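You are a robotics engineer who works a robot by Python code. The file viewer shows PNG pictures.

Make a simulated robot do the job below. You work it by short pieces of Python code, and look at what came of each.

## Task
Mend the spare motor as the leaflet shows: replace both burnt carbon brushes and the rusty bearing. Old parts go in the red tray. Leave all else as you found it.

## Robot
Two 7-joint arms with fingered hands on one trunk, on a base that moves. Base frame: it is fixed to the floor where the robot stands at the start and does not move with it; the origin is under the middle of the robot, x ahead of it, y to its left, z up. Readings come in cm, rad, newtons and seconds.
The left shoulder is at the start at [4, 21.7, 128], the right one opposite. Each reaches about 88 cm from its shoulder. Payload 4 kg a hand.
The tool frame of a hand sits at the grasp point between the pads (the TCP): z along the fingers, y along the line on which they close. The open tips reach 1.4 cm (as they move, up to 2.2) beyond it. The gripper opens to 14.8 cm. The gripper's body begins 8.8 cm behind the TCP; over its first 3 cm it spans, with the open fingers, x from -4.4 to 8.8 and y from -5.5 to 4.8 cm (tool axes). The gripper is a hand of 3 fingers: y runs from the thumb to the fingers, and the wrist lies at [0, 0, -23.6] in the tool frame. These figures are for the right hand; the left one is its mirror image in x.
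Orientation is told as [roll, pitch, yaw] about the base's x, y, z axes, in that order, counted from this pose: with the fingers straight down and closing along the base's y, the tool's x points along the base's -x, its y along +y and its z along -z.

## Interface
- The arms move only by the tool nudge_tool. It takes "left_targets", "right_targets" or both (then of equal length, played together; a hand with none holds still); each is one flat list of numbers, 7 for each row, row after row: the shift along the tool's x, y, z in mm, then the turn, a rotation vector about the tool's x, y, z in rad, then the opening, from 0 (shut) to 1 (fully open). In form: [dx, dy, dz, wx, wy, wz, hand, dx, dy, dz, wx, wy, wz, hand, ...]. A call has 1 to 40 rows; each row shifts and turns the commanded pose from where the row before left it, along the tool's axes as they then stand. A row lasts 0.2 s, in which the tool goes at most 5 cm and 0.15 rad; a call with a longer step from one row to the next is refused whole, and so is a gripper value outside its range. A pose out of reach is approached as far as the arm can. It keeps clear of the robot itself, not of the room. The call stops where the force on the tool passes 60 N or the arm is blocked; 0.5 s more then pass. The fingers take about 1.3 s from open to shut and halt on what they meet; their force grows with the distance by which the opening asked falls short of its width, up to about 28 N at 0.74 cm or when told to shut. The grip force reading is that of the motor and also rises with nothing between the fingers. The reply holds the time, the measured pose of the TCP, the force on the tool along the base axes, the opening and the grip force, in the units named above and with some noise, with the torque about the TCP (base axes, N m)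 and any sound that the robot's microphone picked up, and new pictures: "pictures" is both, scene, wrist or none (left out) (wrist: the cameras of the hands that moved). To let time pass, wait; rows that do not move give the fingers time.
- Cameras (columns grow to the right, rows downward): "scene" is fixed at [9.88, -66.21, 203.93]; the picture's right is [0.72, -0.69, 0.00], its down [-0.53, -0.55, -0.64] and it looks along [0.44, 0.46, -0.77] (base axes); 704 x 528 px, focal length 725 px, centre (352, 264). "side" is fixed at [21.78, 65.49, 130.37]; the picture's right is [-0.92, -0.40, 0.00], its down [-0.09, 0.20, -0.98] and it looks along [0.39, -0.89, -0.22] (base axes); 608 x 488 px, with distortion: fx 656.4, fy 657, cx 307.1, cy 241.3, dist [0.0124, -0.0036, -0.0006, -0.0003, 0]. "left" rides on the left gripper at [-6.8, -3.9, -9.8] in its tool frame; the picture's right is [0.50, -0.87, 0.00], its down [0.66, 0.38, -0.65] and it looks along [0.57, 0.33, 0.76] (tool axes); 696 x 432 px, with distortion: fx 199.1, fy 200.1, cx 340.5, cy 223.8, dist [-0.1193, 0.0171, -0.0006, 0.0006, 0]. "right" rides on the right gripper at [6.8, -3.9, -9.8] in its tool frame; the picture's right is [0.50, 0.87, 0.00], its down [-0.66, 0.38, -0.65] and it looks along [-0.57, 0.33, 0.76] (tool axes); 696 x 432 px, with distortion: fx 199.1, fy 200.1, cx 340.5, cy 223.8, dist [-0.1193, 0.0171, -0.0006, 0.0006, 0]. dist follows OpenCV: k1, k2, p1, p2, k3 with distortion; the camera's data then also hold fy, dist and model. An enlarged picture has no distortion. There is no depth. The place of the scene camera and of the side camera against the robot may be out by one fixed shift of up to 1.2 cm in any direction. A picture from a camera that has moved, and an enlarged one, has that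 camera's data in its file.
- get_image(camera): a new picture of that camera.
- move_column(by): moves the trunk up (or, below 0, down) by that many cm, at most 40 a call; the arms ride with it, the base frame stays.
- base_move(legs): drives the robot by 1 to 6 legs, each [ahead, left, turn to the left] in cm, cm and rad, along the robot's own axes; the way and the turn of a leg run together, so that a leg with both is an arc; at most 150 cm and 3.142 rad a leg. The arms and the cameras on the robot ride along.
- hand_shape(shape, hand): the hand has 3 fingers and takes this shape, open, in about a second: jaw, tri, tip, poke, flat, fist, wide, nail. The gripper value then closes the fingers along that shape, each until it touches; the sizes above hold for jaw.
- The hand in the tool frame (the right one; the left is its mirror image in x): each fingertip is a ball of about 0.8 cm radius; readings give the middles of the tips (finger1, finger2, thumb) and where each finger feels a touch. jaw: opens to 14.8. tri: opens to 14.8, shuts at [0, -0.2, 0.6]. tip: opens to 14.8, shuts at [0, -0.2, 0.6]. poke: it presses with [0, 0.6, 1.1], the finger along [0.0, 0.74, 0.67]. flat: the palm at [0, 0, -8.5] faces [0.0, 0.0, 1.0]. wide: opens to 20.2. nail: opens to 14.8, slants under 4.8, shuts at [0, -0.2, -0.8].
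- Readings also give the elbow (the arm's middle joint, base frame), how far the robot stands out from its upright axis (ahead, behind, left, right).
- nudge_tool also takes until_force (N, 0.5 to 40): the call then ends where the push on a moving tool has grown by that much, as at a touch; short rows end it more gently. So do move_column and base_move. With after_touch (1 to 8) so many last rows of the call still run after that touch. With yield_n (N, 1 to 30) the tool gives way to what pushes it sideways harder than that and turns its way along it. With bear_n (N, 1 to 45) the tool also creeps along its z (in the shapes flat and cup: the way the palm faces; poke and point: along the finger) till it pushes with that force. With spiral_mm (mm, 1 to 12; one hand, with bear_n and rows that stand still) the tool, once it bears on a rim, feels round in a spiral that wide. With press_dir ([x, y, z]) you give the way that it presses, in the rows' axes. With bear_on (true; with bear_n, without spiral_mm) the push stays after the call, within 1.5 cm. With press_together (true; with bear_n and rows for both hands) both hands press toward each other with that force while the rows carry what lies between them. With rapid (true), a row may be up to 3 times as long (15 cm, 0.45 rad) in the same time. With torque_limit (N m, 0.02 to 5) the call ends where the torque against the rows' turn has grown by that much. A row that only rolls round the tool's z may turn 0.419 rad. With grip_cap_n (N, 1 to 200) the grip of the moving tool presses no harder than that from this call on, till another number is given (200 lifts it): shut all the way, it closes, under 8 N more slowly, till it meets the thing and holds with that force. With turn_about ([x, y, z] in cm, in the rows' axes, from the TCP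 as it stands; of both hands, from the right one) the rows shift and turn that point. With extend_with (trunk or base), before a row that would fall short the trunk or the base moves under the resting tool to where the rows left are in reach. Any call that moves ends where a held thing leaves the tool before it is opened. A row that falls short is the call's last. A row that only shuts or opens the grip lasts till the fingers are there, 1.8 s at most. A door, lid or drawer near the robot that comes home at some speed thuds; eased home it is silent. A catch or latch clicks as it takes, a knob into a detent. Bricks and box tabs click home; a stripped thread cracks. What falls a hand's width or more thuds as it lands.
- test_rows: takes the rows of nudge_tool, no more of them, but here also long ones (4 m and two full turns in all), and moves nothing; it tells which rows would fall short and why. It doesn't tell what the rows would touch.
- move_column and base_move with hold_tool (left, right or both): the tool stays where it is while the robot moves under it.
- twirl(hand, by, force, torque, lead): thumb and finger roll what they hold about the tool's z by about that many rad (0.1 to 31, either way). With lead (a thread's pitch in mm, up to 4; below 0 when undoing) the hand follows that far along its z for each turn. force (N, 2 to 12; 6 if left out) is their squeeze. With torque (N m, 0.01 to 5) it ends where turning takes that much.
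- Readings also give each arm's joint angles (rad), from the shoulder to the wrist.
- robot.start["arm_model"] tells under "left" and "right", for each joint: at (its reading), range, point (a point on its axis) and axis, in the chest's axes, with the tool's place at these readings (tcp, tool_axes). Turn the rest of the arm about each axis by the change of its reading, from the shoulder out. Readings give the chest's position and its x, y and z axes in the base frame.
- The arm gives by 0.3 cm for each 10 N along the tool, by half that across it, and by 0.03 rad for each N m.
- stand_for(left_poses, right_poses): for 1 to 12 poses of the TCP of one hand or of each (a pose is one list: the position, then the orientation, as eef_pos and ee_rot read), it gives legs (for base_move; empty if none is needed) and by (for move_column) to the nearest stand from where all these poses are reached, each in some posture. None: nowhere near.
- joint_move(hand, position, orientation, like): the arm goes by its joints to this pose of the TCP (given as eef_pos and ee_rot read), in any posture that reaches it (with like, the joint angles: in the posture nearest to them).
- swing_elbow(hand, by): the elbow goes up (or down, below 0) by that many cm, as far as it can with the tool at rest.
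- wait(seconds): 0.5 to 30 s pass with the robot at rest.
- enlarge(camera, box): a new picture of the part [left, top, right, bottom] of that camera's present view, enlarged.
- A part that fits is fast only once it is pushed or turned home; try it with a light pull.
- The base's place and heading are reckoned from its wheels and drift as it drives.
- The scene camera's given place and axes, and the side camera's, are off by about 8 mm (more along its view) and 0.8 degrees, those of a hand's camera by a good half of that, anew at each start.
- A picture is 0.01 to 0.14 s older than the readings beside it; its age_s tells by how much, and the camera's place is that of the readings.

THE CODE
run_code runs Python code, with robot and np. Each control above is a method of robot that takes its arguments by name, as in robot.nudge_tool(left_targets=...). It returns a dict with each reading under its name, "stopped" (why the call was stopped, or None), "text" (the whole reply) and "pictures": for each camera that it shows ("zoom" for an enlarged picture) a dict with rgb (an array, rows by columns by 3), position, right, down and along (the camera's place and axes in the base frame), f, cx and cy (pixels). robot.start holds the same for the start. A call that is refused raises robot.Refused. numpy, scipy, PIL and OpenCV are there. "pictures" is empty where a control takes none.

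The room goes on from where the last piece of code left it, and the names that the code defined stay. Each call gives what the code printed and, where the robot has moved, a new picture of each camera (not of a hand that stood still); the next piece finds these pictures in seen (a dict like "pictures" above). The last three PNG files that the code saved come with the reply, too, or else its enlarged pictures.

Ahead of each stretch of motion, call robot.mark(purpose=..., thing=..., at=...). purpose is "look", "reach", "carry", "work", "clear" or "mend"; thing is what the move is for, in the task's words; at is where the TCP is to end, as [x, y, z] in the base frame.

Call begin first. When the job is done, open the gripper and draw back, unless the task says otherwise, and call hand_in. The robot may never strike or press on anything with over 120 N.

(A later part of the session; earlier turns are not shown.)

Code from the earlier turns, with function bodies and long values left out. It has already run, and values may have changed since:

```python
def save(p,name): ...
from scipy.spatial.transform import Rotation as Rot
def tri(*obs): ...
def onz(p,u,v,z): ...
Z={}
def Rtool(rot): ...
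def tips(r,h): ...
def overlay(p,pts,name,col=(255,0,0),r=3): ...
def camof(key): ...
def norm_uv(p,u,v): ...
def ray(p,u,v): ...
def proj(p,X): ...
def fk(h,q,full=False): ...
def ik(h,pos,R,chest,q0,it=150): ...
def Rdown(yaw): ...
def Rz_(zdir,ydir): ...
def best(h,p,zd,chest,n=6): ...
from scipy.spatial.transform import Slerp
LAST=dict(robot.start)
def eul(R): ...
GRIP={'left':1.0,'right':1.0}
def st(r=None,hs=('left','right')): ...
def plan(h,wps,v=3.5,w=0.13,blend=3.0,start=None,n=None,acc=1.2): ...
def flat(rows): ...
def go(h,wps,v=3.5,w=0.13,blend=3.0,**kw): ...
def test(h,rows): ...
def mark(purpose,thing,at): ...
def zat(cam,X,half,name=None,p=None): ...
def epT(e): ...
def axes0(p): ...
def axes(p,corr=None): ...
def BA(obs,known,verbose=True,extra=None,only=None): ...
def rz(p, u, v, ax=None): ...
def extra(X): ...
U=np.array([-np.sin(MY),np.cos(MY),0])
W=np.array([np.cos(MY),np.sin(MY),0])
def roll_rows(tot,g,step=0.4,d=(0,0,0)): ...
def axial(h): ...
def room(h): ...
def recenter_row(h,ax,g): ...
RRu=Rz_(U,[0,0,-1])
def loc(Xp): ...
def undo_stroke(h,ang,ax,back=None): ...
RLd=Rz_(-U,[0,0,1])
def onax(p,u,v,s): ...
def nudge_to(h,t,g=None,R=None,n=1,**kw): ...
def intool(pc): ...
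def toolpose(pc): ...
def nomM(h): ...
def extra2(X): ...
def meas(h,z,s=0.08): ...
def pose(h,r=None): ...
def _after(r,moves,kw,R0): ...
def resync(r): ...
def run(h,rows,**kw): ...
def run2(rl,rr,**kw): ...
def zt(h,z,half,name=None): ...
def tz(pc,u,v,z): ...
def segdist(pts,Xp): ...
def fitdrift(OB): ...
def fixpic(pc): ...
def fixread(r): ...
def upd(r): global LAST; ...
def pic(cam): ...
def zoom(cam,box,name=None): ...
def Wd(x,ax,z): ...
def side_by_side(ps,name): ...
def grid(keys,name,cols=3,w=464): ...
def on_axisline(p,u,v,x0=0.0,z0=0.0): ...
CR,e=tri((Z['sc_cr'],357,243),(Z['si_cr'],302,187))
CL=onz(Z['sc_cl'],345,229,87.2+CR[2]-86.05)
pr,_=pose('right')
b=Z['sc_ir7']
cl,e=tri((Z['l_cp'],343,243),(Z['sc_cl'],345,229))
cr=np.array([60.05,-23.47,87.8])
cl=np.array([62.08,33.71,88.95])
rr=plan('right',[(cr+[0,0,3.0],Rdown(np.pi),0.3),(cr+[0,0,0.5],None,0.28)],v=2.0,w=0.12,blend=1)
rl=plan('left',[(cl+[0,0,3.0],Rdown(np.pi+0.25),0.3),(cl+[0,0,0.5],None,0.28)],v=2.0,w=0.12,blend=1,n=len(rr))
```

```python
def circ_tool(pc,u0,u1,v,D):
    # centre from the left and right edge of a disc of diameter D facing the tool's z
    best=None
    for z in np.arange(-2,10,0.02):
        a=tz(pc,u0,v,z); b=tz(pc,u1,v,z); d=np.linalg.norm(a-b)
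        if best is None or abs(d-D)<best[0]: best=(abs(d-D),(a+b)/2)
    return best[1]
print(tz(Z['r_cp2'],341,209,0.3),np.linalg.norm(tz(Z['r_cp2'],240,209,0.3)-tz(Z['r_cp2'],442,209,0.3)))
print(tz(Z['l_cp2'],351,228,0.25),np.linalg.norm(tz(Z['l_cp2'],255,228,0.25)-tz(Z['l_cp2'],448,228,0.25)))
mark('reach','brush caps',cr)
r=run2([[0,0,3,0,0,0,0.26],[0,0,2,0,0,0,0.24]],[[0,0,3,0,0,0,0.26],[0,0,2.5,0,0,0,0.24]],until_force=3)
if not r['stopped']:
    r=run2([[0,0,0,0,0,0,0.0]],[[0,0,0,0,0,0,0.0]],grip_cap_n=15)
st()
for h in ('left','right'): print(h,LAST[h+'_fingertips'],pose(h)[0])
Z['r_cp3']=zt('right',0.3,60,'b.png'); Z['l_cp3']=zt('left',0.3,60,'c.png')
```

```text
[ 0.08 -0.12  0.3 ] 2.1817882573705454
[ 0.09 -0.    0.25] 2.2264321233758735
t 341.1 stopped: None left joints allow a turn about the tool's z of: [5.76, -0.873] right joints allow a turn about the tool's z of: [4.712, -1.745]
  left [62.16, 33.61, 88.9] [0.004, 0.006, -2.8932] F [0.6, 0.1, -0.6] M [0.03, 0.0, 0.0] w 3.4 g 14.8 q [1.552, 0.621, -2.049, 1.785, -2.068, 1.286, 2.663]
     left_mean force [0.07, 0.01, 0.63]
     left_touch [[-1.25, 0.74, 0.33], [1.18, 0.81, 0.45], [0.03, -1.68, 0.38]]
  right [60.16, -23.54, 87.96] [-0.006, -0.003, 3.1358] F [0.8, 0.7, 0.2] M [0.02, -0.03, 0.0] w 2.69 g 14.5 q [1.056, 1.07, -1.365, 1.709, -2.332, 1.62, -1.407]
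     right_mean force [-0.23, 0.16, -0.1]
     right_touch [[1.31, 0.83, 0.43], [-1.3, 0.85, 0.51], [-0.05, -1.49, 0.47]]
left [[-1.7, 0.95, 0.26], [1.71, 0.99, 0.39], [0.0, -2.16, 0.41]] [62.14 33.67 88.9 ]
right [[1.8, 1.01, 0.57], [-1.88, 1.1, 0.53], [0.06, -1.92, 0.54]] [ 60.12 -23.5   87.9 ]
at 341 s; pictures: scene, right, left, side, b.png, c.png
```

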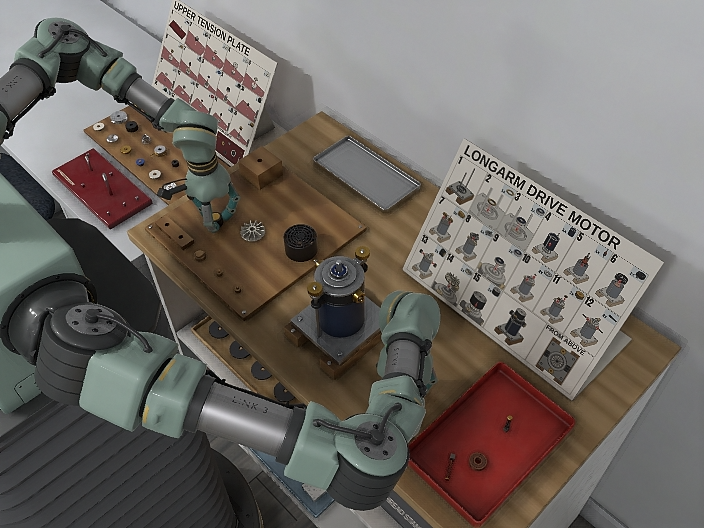

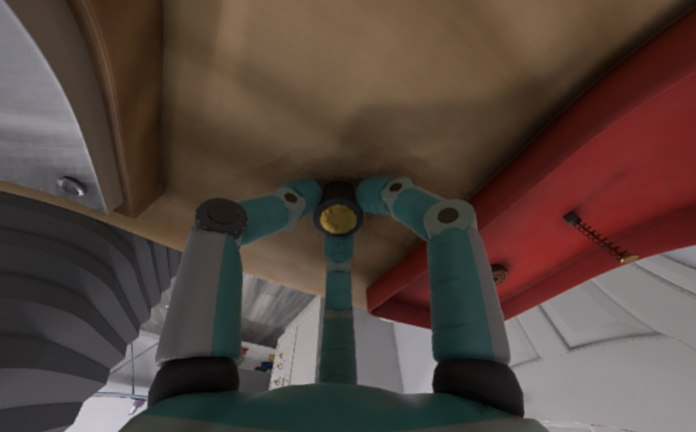

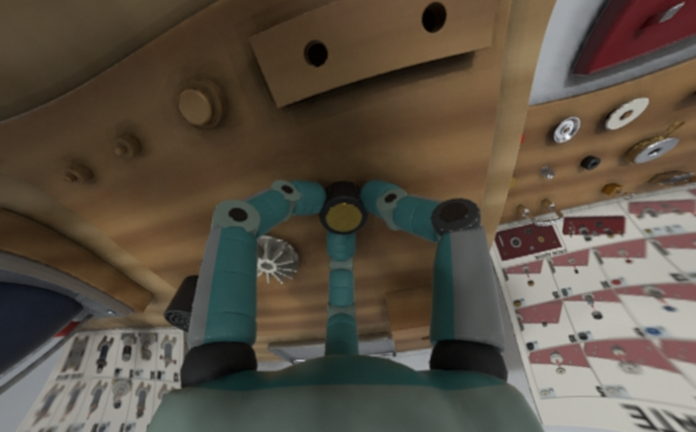

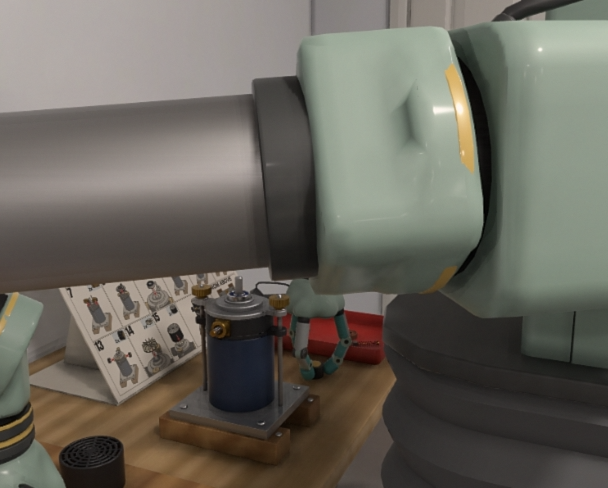

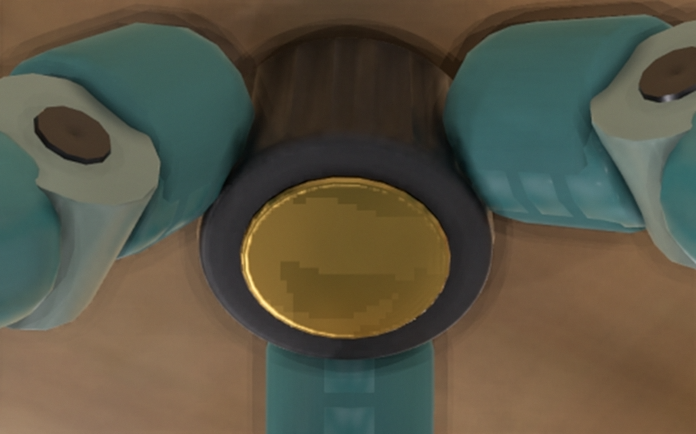

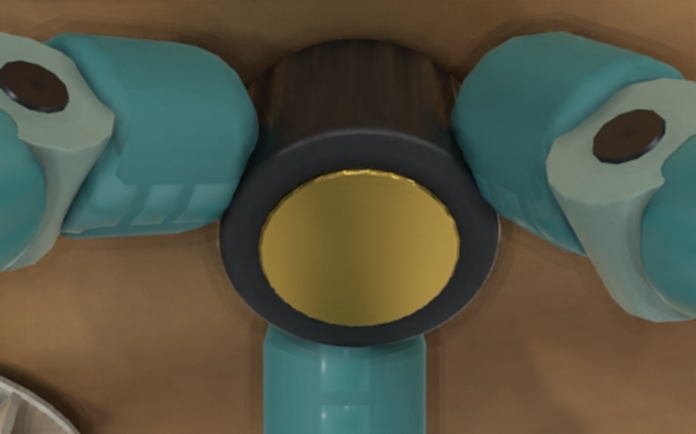

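```python
print(circ_tool(Z['r_cp3'],241,451,257,2.18), circ_tool(Z['l_cp3'],259,460,248,2.18))
print(tz(Z['r_cp3'],346,257,-0.13),tz(Z['l_cp3'],360,248,-0.29))
Rz=lambda a:Rot.from_rotvec([0,0,a]).as_matrix()
RL0=RLd@Rz(-1.35); RR0=RRu@Rz(-0.15)
pl,_=pose('left'); pr,_=pose('right')
tl=Wd(0.2,9.3,-1.25); tr=Wd(0.1,-8.6,-0.05)
wl=[(pl+[0,0,4],None,0),([62.5,20,102],Slerp([0,1],Rot.from_matrix([pose('left')[1],RL0]))(0.65).as_matrix(),0),(tl+U*4,RL0,0),(tl,None,0)]
wr=[(pr+[0,0,4],None,0),(tr-U*5,RR0,0),(tr,None,0)]
rl=plan('left',wl,v=3.5,w=0.14); rr=plan('right',wr,v=3.0,w=0.13,n=len(rl))
print(len(rl),len(rr), np.abs(rl[:,:3]).max(), np.linalg.norm(rl[:,3:6],axis=1).max(),np.linalg.norm(rr[:,3:6],axis=1).max())
print(robot.test_rows(left_targets=flat(rl),right_targets=flat(rr))['text'])
```

```text
[ 0.02 -0.01 -0.4 ] [-0.14 -0.23 -0.52]
[-0.16  0.09 -0.13] [ 0.02 -0.15 -0.29]
17 17 28.95219410005558 0.14000000000000043 0.13000000000000025
every row is in reach
left fingertips at the last pose, as now bent (base frame): [[63.2, 3.5, 102.3], [63.9, 3.5, 98.9], [60.4, 3.4, 99.9]]
right fingertips at the last pose, as now bent (base frame): [[64.5, -13.6, 100.8], [60.9, -13.5, 100.1], [62.2, -13.6, 103.4]]
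at 341 s; pictures: scene, side
```

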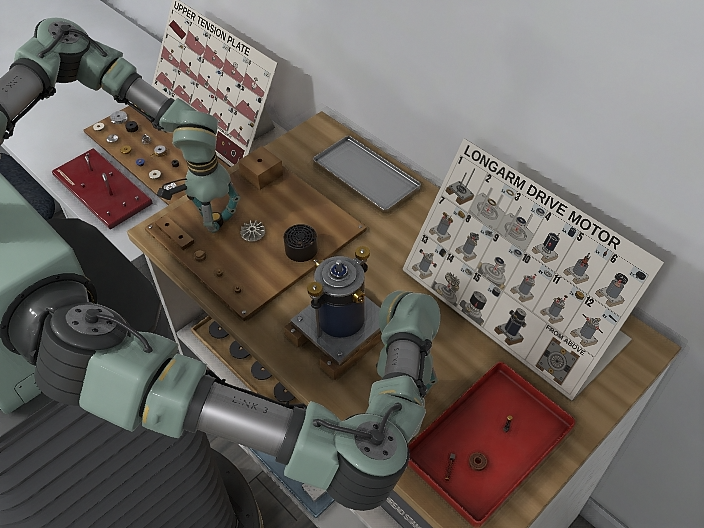

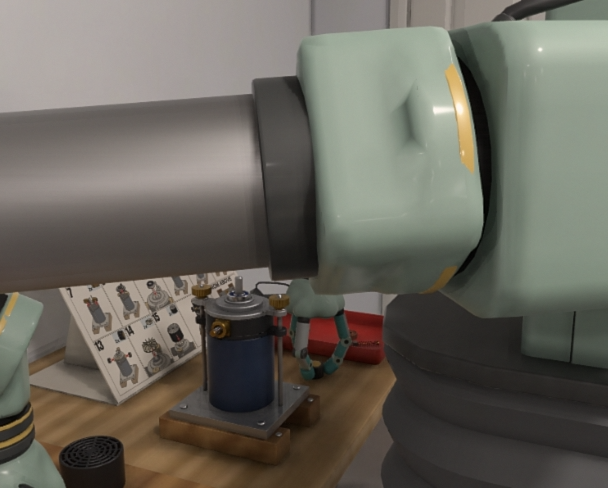

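```python
tl=Wd(0.2+0.8,9.2,-0.96)
wl=[(pl+[0,0,4],None,0),([62.8,20,102],Slerp([0,1],Rot.from_matrix([pose('left')[1],RL0]))(0.65).as_matrix(),0),(tl+U*4,RL0,0),(tl,None,0)]
rl=plan('left',wl,v=3.5,w=0.14); rr=plan('right',wr,v=3.0,w=0.13,n=len(rl))
mark('carry','brush caps',tr)
r=run2(rl,rr); st()
print(loc(pose('left')[0]),loc(pose('right')[0]))
Z['l_k1']=zt('left',2.0,60,'a.png'); Z['r_k1']=zt('right',2.0,60,'b.png'); Z['sc_k1']=zoom('scene',[295,238,395,313],'c.png')
```

```text
t 345.6 stopped: None left joints allow a turn about the tool's z of: [5.76, -1.745] right joints allow a turn about the tool's z of: [6.283, -0.349]
  left [63.52, 4.06, 100.62] [1.562, -1.352, -3.1292] F [0.7, -0.3, 0.0] M [-0.01, -0.04, -0.01] w 3.38 g 14.9 q [0.822, 0.41, -1.215, 1.447, -0.759, 0.737, 2.601]
     left_touch [[-1.28, 0.56, 0.29], [1.3, 0.64, 0.42], [-0.01, -1.71, 0.43]]
  right [62.68, -13.82, 101.43] [-1.568, 0.153, -3.1272] F [0.2, 0.9, -0.2] M [-0.01, -0.01, 0.01] w 2.69 g 14.9 q [0.752, 0.913, -0.946, 0.997, -1.007, 1.946, -2.669]
     right_touch [[1.36, 0.75, 0.47], [-1.36, 0.8, 0.57], [0.0, -1.5, 0.48]]
[ 1.08  9.21 -0.98] [ 0.09 -8.65 -0.14]
at 346 s; pictures: scene, right, left, side, a.png, b.png, c.png
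```

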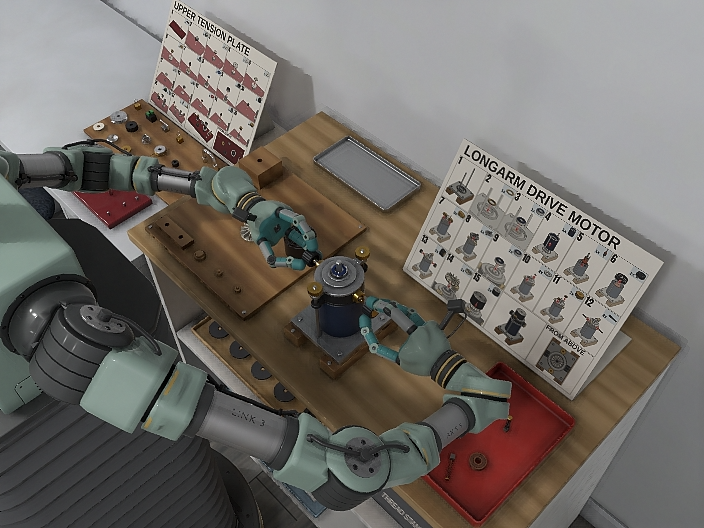

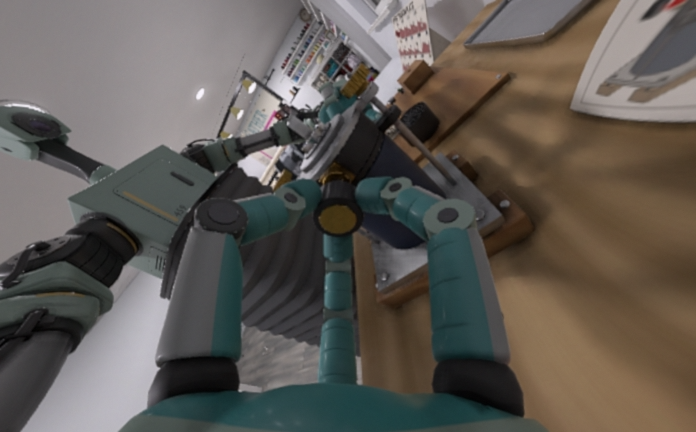

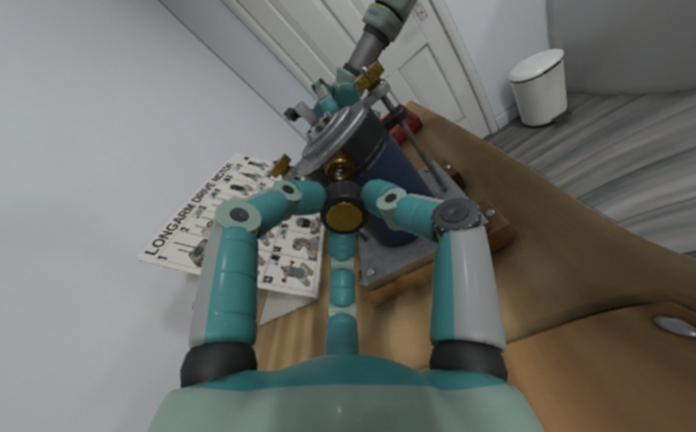

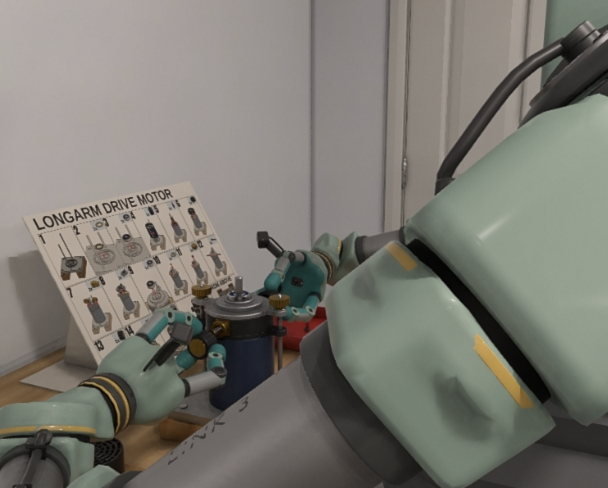

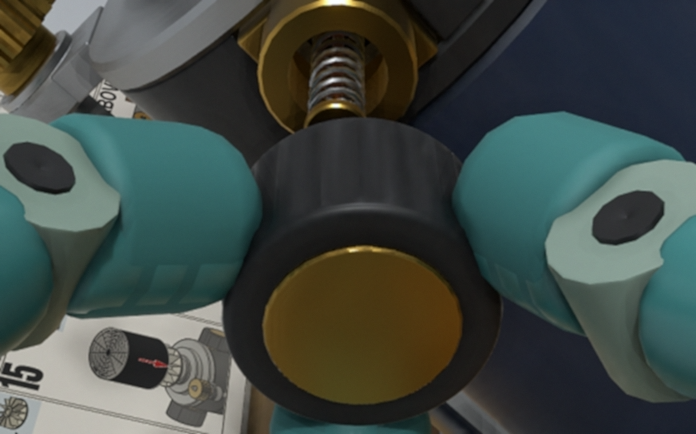

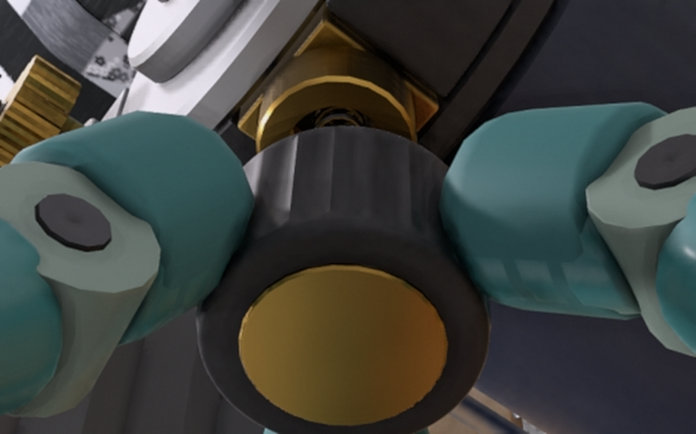

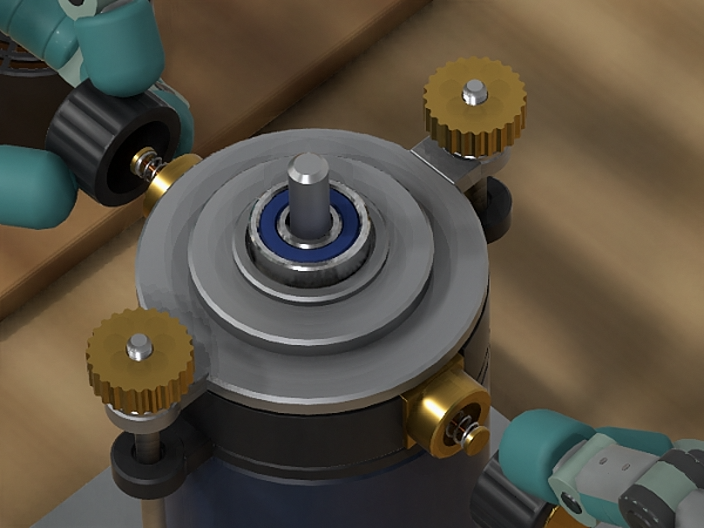

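```python
Z['sc_k1l']=zat('scene',Wd(0.3,7,-0.3),20,'a.png'); Z['si_k1l']=zat('side',Wd(0.3,7.5,-0.3),28,'b.png'); Z['sc_k1r']=zat('scene',Wd(0,-7.3,0),24,'c.png')
```

```text
at 346 s; pictures: a.png, b.png, c.png
```

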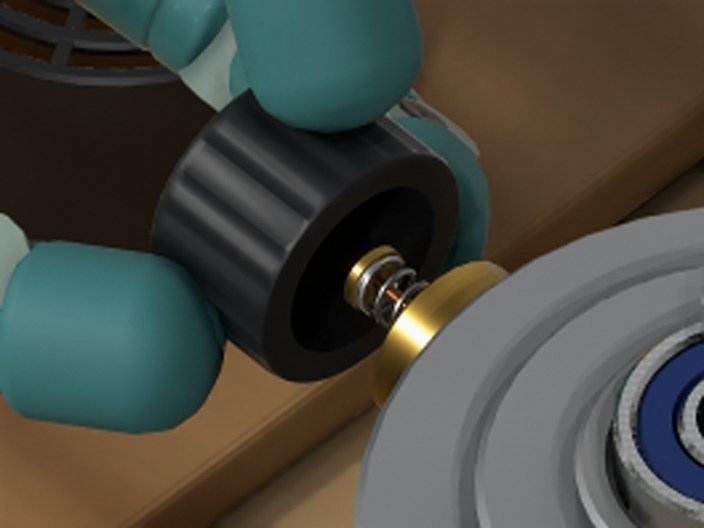

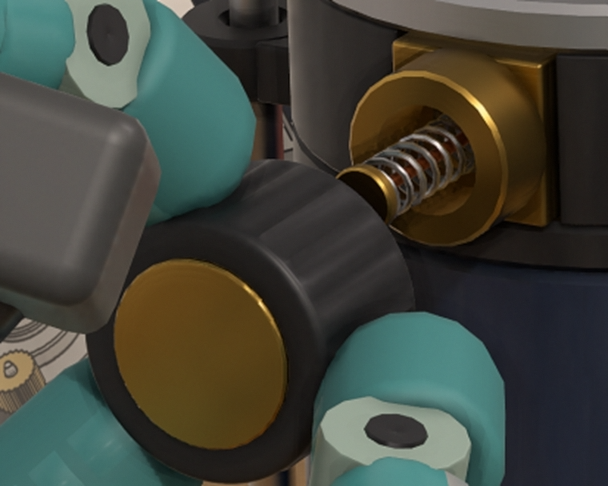

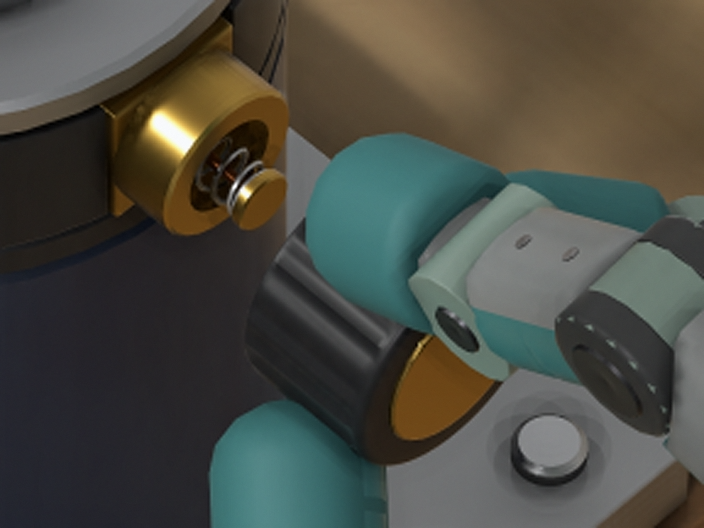

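```python
a=Z['l_k1']; s=Z['si_k1l']; c=Z['sc_k1l']
face,e=tri((a,362,325),(s,200,354)); print('face',loc(face),e)
m,e=tri((a,337,62),(s,429,158)); print('mouth',loc(m),e)
print('disc',loc(tri((s,361,200),(c,367,273))[0]), on_axisline(s,361,200,0.1,-0.1),on_axisline(c,367,273,0.1,-0.1))
for ax in (7.6,7.7,7.8,7.9): print(ax,'open end',loc(onax(c,362,268,ax)))
print('mouth side on ax',loc(onax(s,429,158,5.3)),'face',loc(onax(s,200,354,9.5)))
a=Z['r_k1']; c=Z['sc_k1r']
print('R face',loc(tri((a,343,345),(c,450,381))[0]),tri((a,343,345),(c,450,381))[1],'mouth',loc(tri((a,337,148),(c,225,164))[0]))
```

```text
face [ 1.39  8.25 -1.57] [0.15, 0.15]
mouth [ 0.59  4.39 -0.32] [0.05, 0.05]
disc [ 0.13  6.62 -0.03] (np.float64(6.59), 0.07) (np.float64(6.65), 0.06)
7.6 open end [ 0.85  7.6  -1.38]
7.7 open end [ 0.93  7.7  -1.53]
7.8 open end [ 1.01  7.8  -1.68]
7.9 open end [ 1.09  7.9  -1.83]
mouth side on ax [0.03 5.3  0.03] face [ 0.42  9.5  -0.83]
R face [-0.11 -8.99 -0.3 ] [0.18, 0.18] mouth [ 0.03 -5.15 -0.02]
at 346 s; pictures: none, as the robot has not moved
```

```python
a=Z['l_k1']; R=pose('left')[1]
def toloc(v): w=R@v; return np.round([w@W,w@U,w[2]],2)
for zf in (-0.4,-0.2,0.0):
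    f=tz(a,362,325,zf); print('face',f,toloc(f), np.linalg.norm(tz(a,263,325,zf)-tz(a,462,325,zf)))
for zm in (3.5,3.7,3.9):
    m=tz(a,337,62,zm); print('mouth',m,toloc(m),np.linalg.norm(tz(a,257,62,zm)-tz(a,418,62,zm)))
for zd in (2.2,2.4,2.6): print('disc top edge',toloc(tz(a,335,103,zd)))
for zo in (1.4,1.6,1.8): print('cap rim top',toloc(tz(a,355,117,zo)))
print(loc(tri((a,335,132),(Z['sc_k1l'],367,273))[0]))
# side camera sizes
s=Z['si_k1l']
print(np.linalg.norm(onax(s,187,259,9.2)-onax(s,213,449,9.2)),np.linalg.norm(onax(s,417,70,5.3)-onax(s,441,246,5.3)))
```

```text
face [-0.09 -0.24 -0.4 ] [-0.25  0.4   0.04] 2.1868013169924696
face [ 0.05 -0.16 -0.2 ] [-0.14  0.2  -0.08] 2.240089283934906
face [ 0.19 -0.09  0.  ] [-0.05  0.   -0.21] 2.276071176391459
mouth [-1.3  -0.62  3.5 ] [-0.91 -3.5   1.13] 2.0788458336298055
mouth [-1.22 -0.57  3.7 ] [-0.84 -3.7   1.06] 2.109834116702069
mouth [-1.14 -0.52  3.9 ] [-0.78 -3.9   0.99] 2.1371476317746514
disc top edge [-0.94 -2.2   1.21]
disc top edge [-0.87 -2.4   1.14]
disc top edge [-0.8  -2.6   1.06]
cap rim top [-1.27 -1.4   1.24]
cap rim top [-1.2  -1.6   1.16]
cap rim top [-1.13 -1.8   1.08]
[ 0.36  6.77 -0.16]
2.1769688805362324 2.0845666519110475
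at 346 s; pictures: none, as the robot has not moved
```

```python
mark('work','new left carbon brush',Wd(1.15,7.7,-1.1))
p,R=pose('left'); du=R.T@(-U); d0=R.T@(W*0.07+np.array([0,0,-0.12]))*10
rows=[[*(d0+du*2),0,0,0,0]]+[[*(du*3),0,0,0,0]]*3+[[*(du*1.5),0,0,0,0]]*4
r=run('left',rows,until_force=2); st(hs=['left']); print(loc(pose('left')[0]))
Z['l_k2']=zt('left',2.0,60,'a.png'); Z['sc_k2l']=zat('scene',Wd(0.3,7,-0.3),20,'b.png'); Z['si_k2l']=zat('side',Wd(0.3,7.5,-0.3),28,'c.png')
```

```text
t 347.9 stopped: stopped in row 8 (left hand): the force on the tool changed by as much as was asked; the commanded pose now lies on the row's line, as far along as the tool got left joints allow a turn about the tool's z of: [5.76, -1.745] stopped in row 8 (left hand): the force on the tool changed by as much as was asked; the commanded pose now lies on the row's line, as far along as the tool got
  left [63.7, 2.78, 100.54] [1.562, -1.352, -3.1312] F [-0.8, 0.6, 0.1] M [0.0, 0.02, -0.06] w 3.36 g 14.9 q [0.827, 0.377, -1.222, 1.421, -0.757, 0.726, 2.599]
     left_touch [[-1.25, 0.58, 0.48], [1.18, 0.55, 0.3], [0.02, -1.76, 0.41]]
[ 1.26  7.93 -1.06]
at 348 s; pictures: scene, left, side, a.png, b.png, c.png
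```

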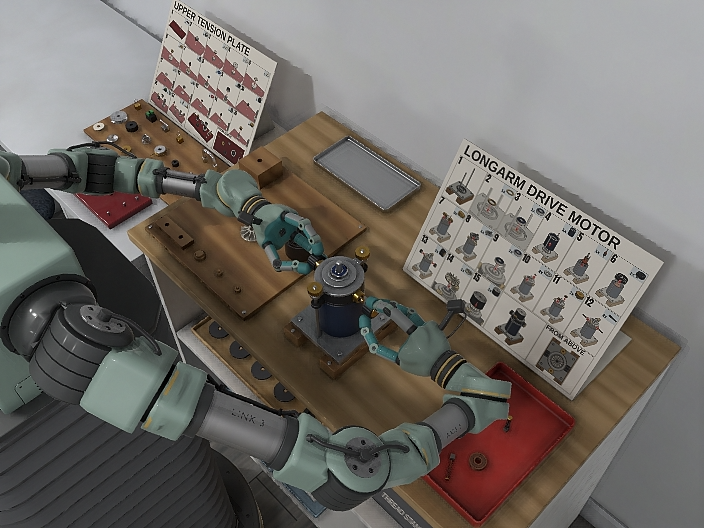

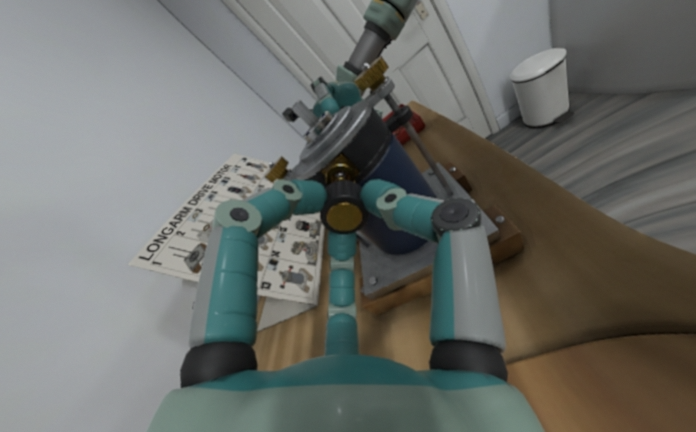

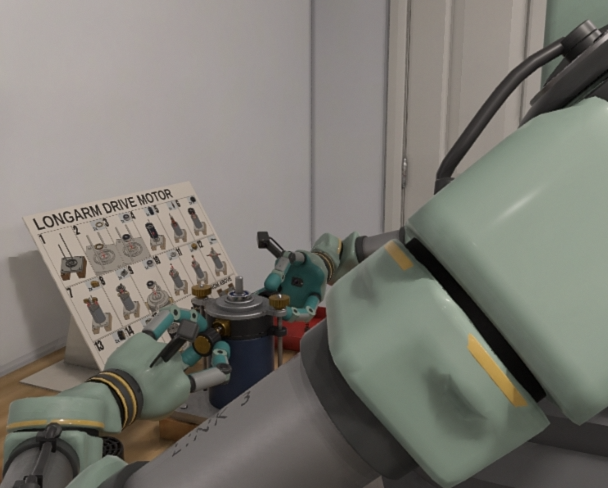

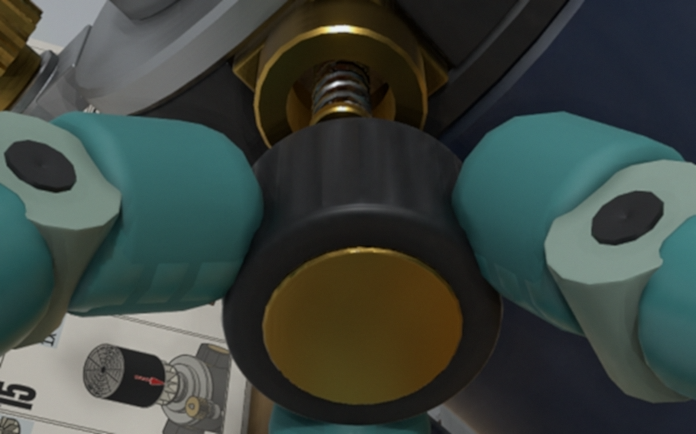

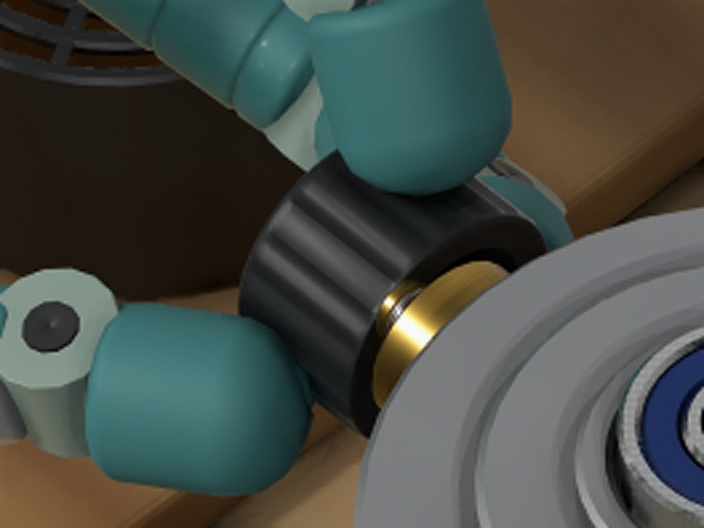

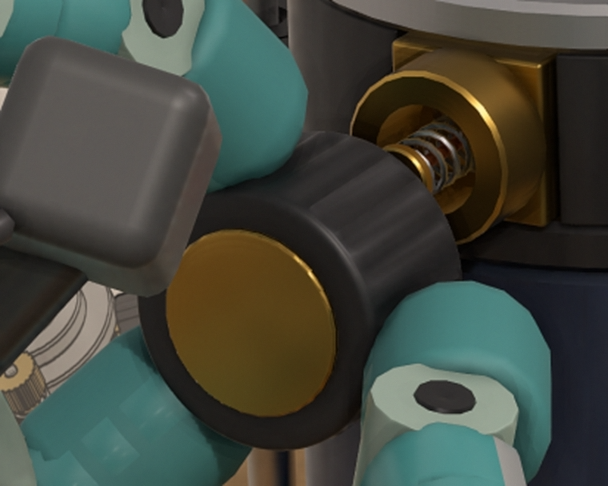

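```python
print('left disc',on_axisline(Z['si_k2l'],399,180,0.1,-0.05))
a=Z['r_k1']; c=Z['sc_k1r']; R=pose('right')[1]
for zf in (-0.4,-0.3,-0.2):
    f=tz(a,343,345,zf); print('face',f,toloc(f), np.linalg.norm(tz(a,239,345,zf)-tz(a,448,345,zf)))
for zm in (3.2,3.4,3.6):
    m=tz(a,337,148,zm); print('mouth',m,toloc(m),np.linalg.norm(tz(a,256,148,zm)-tz(a,418,148,zm)),'top edge',toloc(tz(a,337,75,zm)))
for zo in (1.4,1.6): print('cap rim top',toloc(tz(a,340,126,zo)))
for ax in (-8.8,-8.9,-9.0): print(ax,loc(onax(c,450,381,ax)))
print(loc(onax(c,225,164,-5.2)),loc(onax(c,225,164,-5.25)))
cam=R@intool(a)['position']; print(cam)
```

```text
left disc (np.float64(5.85), 0.01)
face [ 0.   -0.04 -0.4 ] [-0.   -0.4   0.04] 2.1817882573705454
face [-0.07  0.   -0.3 ] [-0.07 -0.3  -0.01] 2.204109797628058
face [-0.14  0.04 -0.2 ] [-0.13 -0.2  -0.06] 2.2264321233758735
mouth [ 0.2  -0.27  3.2 ] [0.15 3.2  0.29] 2.060218435020908 top edge [0.93 3.2  0.91]
mouth [ 0.1  -0.22  3.4 ] [0.05 3.4  0.23] 2.0961870145576227 top edge [0.86 3.4  0.86]
mouth [ 0.   -0.17  3.6 ] [-0.04  3.6   0.17] 2.1234876971623833 top edge [0.78 3.6  0.8 ]
cap rim top [1.2  1.4  1.04]
cap rim top [1.11 1.6  0.98]
-8.8 [ 0.11 -8.8  -1.01]
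-8.9 [ 0.01 -8.9  -0.8 ]
-9.0 [-0.1 -9.  -0.6]
[-0.03 -5.2  -0.04] [-0.07 -5.25  0.05]
[ 6.24 -9.72  4.92]
at 348 s; pictures: none, as the robot has not moved
```

```python
print([loc(onax(c,458,361,ax)) for ax in (-8.9,-9.0)])
mark('carry','brush caps',Wd(0.16,-6.6,0.07))
tl=Wd(0.48,7.6,0.03); tr=Wd(0.16,-7.05,0.07)
rl=plan('left',[(Wd(1.22,8.25,-1.0),None,0),(Wd(0.48,8.25,0.03),None,0),(tl,None,0)],v=0.6,blend=0.3)
rr=plan('right',[(Wd(0.16,-8.2,0.07),None,0),(tr,None,0)],v=0.6,blend=0.2,n=len(rl))
r=run2(rl,rr,until_force=3); st(); print(loc(pose('left')[0]),loc(pose('right')[0]))
Z['l_k3']=zt('left',1.5,50); Z['r_k3']=zt('right',1.5,50); Z['sc_k3l']=zat('scene',Wd(0,6,0),20); Z['si_k3l']=zat('side',Wd(0,6.5,0),28); Z['sc_k3r']=zat('scene',Wd(0,-6,0),22)
side_by_side([Z['l_k3'],Z['r_k3']],'a.png'); side_by_side([Z['sc_k3l'],Z['sc_k3r']],'b.png'); save(Z['si_k3l'],'c.png')
```

```text
[array([ 0.14, -8.9 , -0.53]), array([ 0.03, -9.  , -0.33])]
t 349.6 stopped: None left joints allow a turn about the tool's z of: [5.76, -1.745] right joints allow a turn about the tool's z of: [6.283, -0.349]
  left [62.78, 2.38, 101.59] [1.562, -1.352, -3.1292] F [0.1, 0.1, -0.5] M [0.02, 0.02, -0.01] w 3.35 g 14.4 q [0.841, 0.391, -1.239, 1.48, -0.754, 0.668, 2.649]
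     left_touch [[-1.3, 0.54, 0.37], [1.2, 0.56, 0.4], [0.05, -1.72, 0.34]]
  right [62.71, -12.17, 101.7] [-1.568, 0.152, -3.1262] F [-0.5, -0.4, 1.2] M [-0.05, 0.03, 0.0] w 2.71 g 14.8 q [0.733, 0.913, -0.927, 1.066, -0.976, 1.864, -2.604]
     right_touch [[1.31, 0.84, 0.44], [-1.44, 0.74, 0.58], [-0.03, -1.49, 0.51]]
[0.43 7.58 0.01] [ 0.15 -7.04  0.08]
at 350 s; pictures: scene, right, left, side, a.png, b.png, c.png
```

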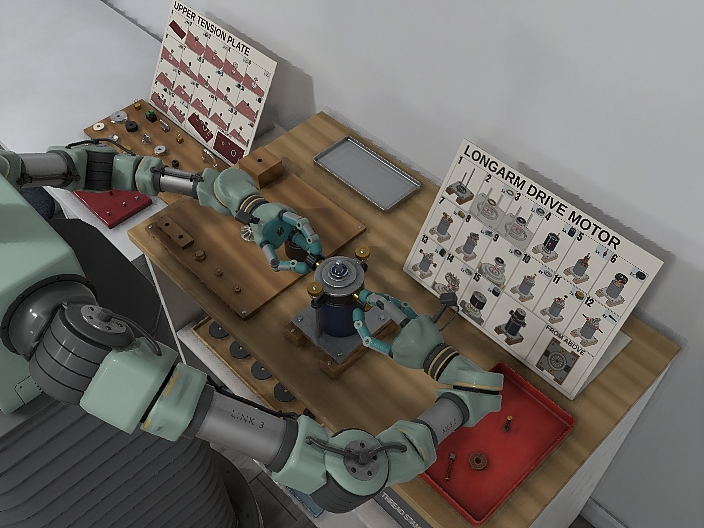

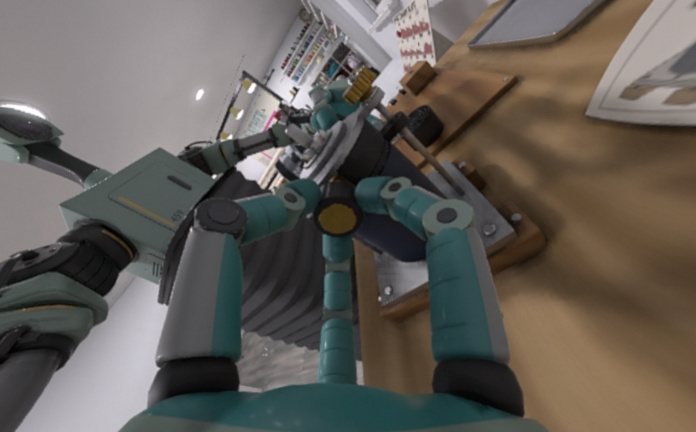

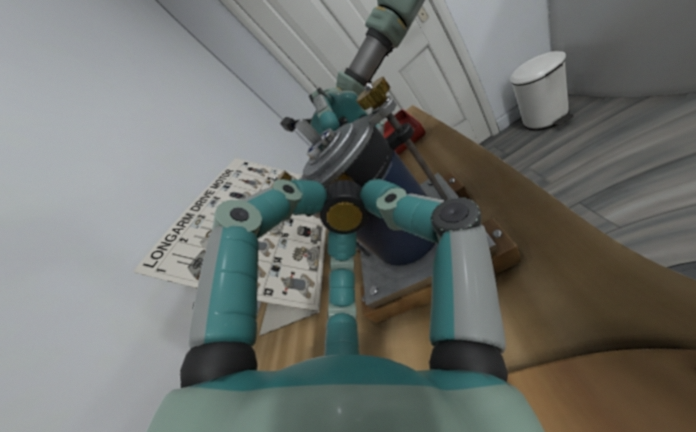

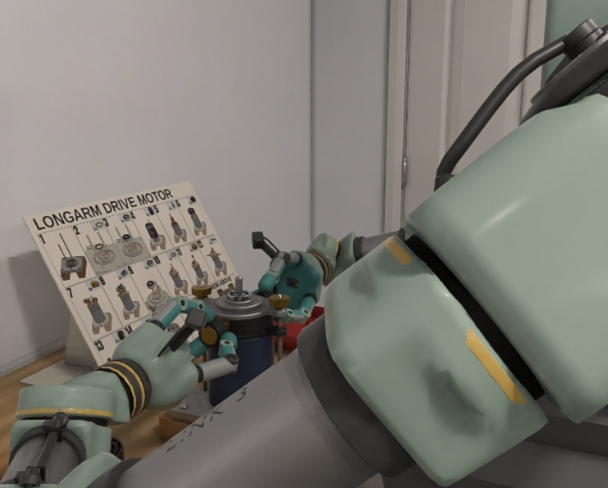

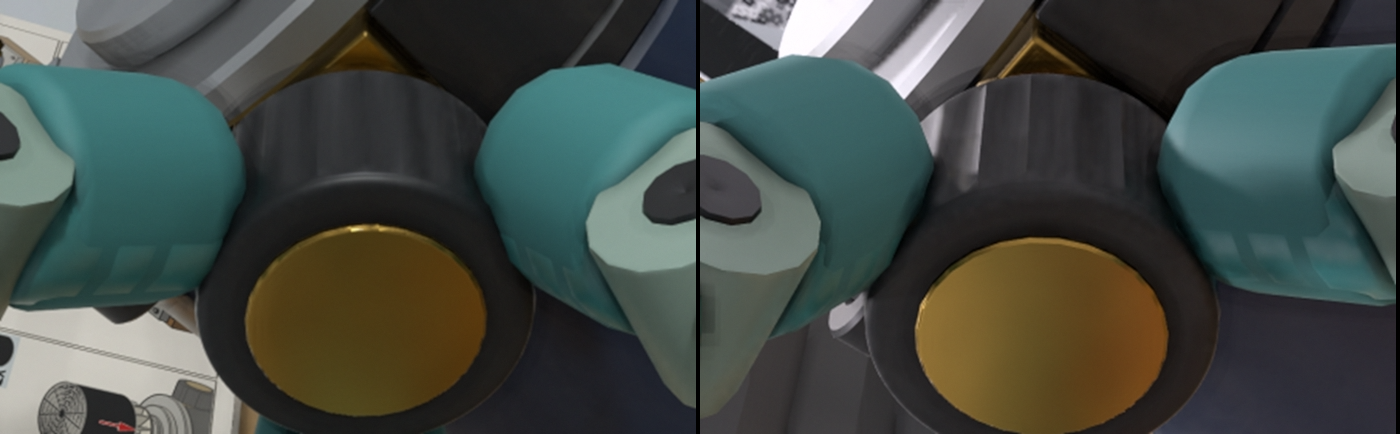

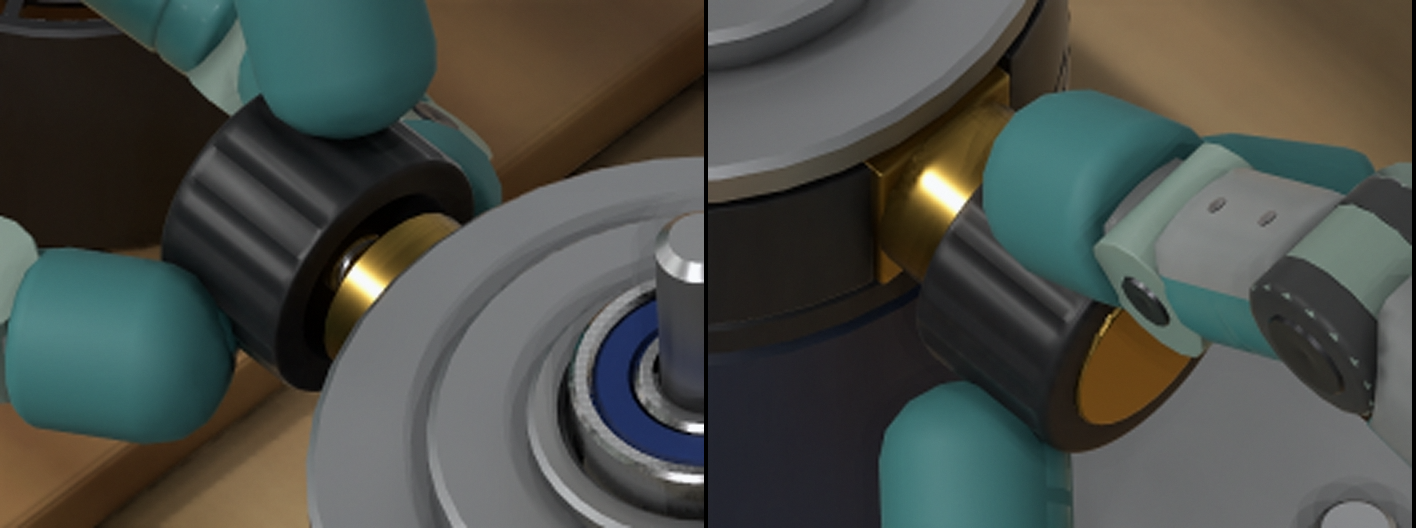

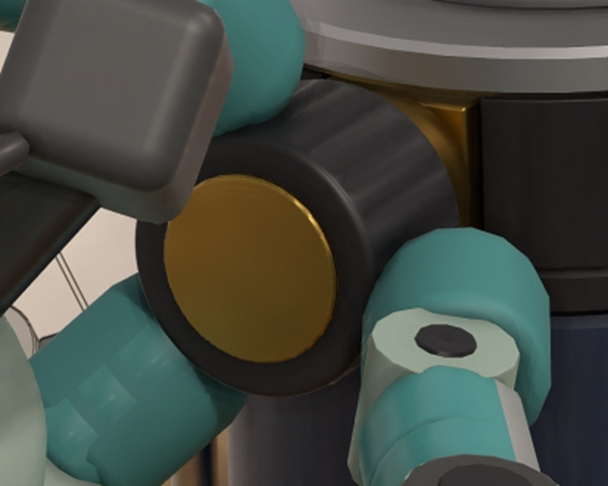

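```python
print('L face',on_axisline(Z['si_k3l'],250,268), loc(onax(Z['si_k3l'],250,268,7.45)), 'R face',on_axisline(Z['sc_k3r'],1147-708,352))
mark('work','brush caps',Wd(0.16,-6.55,0.07))
r=run2([[0,0,0,0,0,0,0]]*6,[[0,0,0,0,0,0,0]]*6,bear_n=3); st(); print(loc(pose('left')[0]),loc(pose('right')[0]), loc(LAST['left_eef_pos']),loc(LAST['right_eef_pos']))
def capshots(tag):
    Z['sc_%sl'%tag]=zat('scene',Wd(0,6,0),20); Z['si_%sl'%tag]=zat('side',Wd(0,6.5,0),28); Z['sc_%sr'%tag]=zat('scene',Wd(0,-6,0),22)
    side_by_side([Z['sc_%sl'%tag],Z['sc_%sr'%tag]],'b.png'); save(Z['si_%sl'%tag],'c.png')
capshots('k4')
```

```text
L face (np.float64(7.54), 0.03) [ 0.07  7.45 -0.02] R face (np.float64(-7.49), 0.11)
t 351.3 stopped: None left joints allow a turn about the tool's z of: [5.76, -1.745] right joints allow a turn about the tool's z of: [6.283, -0.524]
  left [62.8, 1.64, 101.59] [1.562, -1.352, -3.1292] F [0.1, -0.8, 0.5] M [0.04, 0.0, 0.0] w 3.3 g 15.4 q [0.845, 0.375, -1.244, 1.471, -0.754, 0.66, 2.655]
     left_mean force [-0.19, -0.06, -0.1]
     left_touch [[-1.37, 0.58, 0.43], [1.17, 0.59, 0.42], [-0.01, -1.83, 0.4]]
  right [62.64, -11.55, 101.68] [-1.568, 0.154, -3.1292] F [0.5, -1.0, -0.7] M [0.01, 0.0, -0.01] w 2.71 g 15.3 q [0.726, 0.909, -0.922, 1.089, -0.967, 1.833, -2.583]
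     right_mean force [0.05, -0.07, -0.45]
     right_touch [[1.22, 0.85, 0.51], [-1.44, 0.68, 0.53], [0.03, -1.52, 0.51]]
[ 0.35  6.8  -0.01] [ 0.07 -6.39  0.08] [ 0.35  6.8  -0.01] [ 0.07 -6.39  0.08]
at 351 s; pictures: scene, right, left, side, b.png, c.png
```

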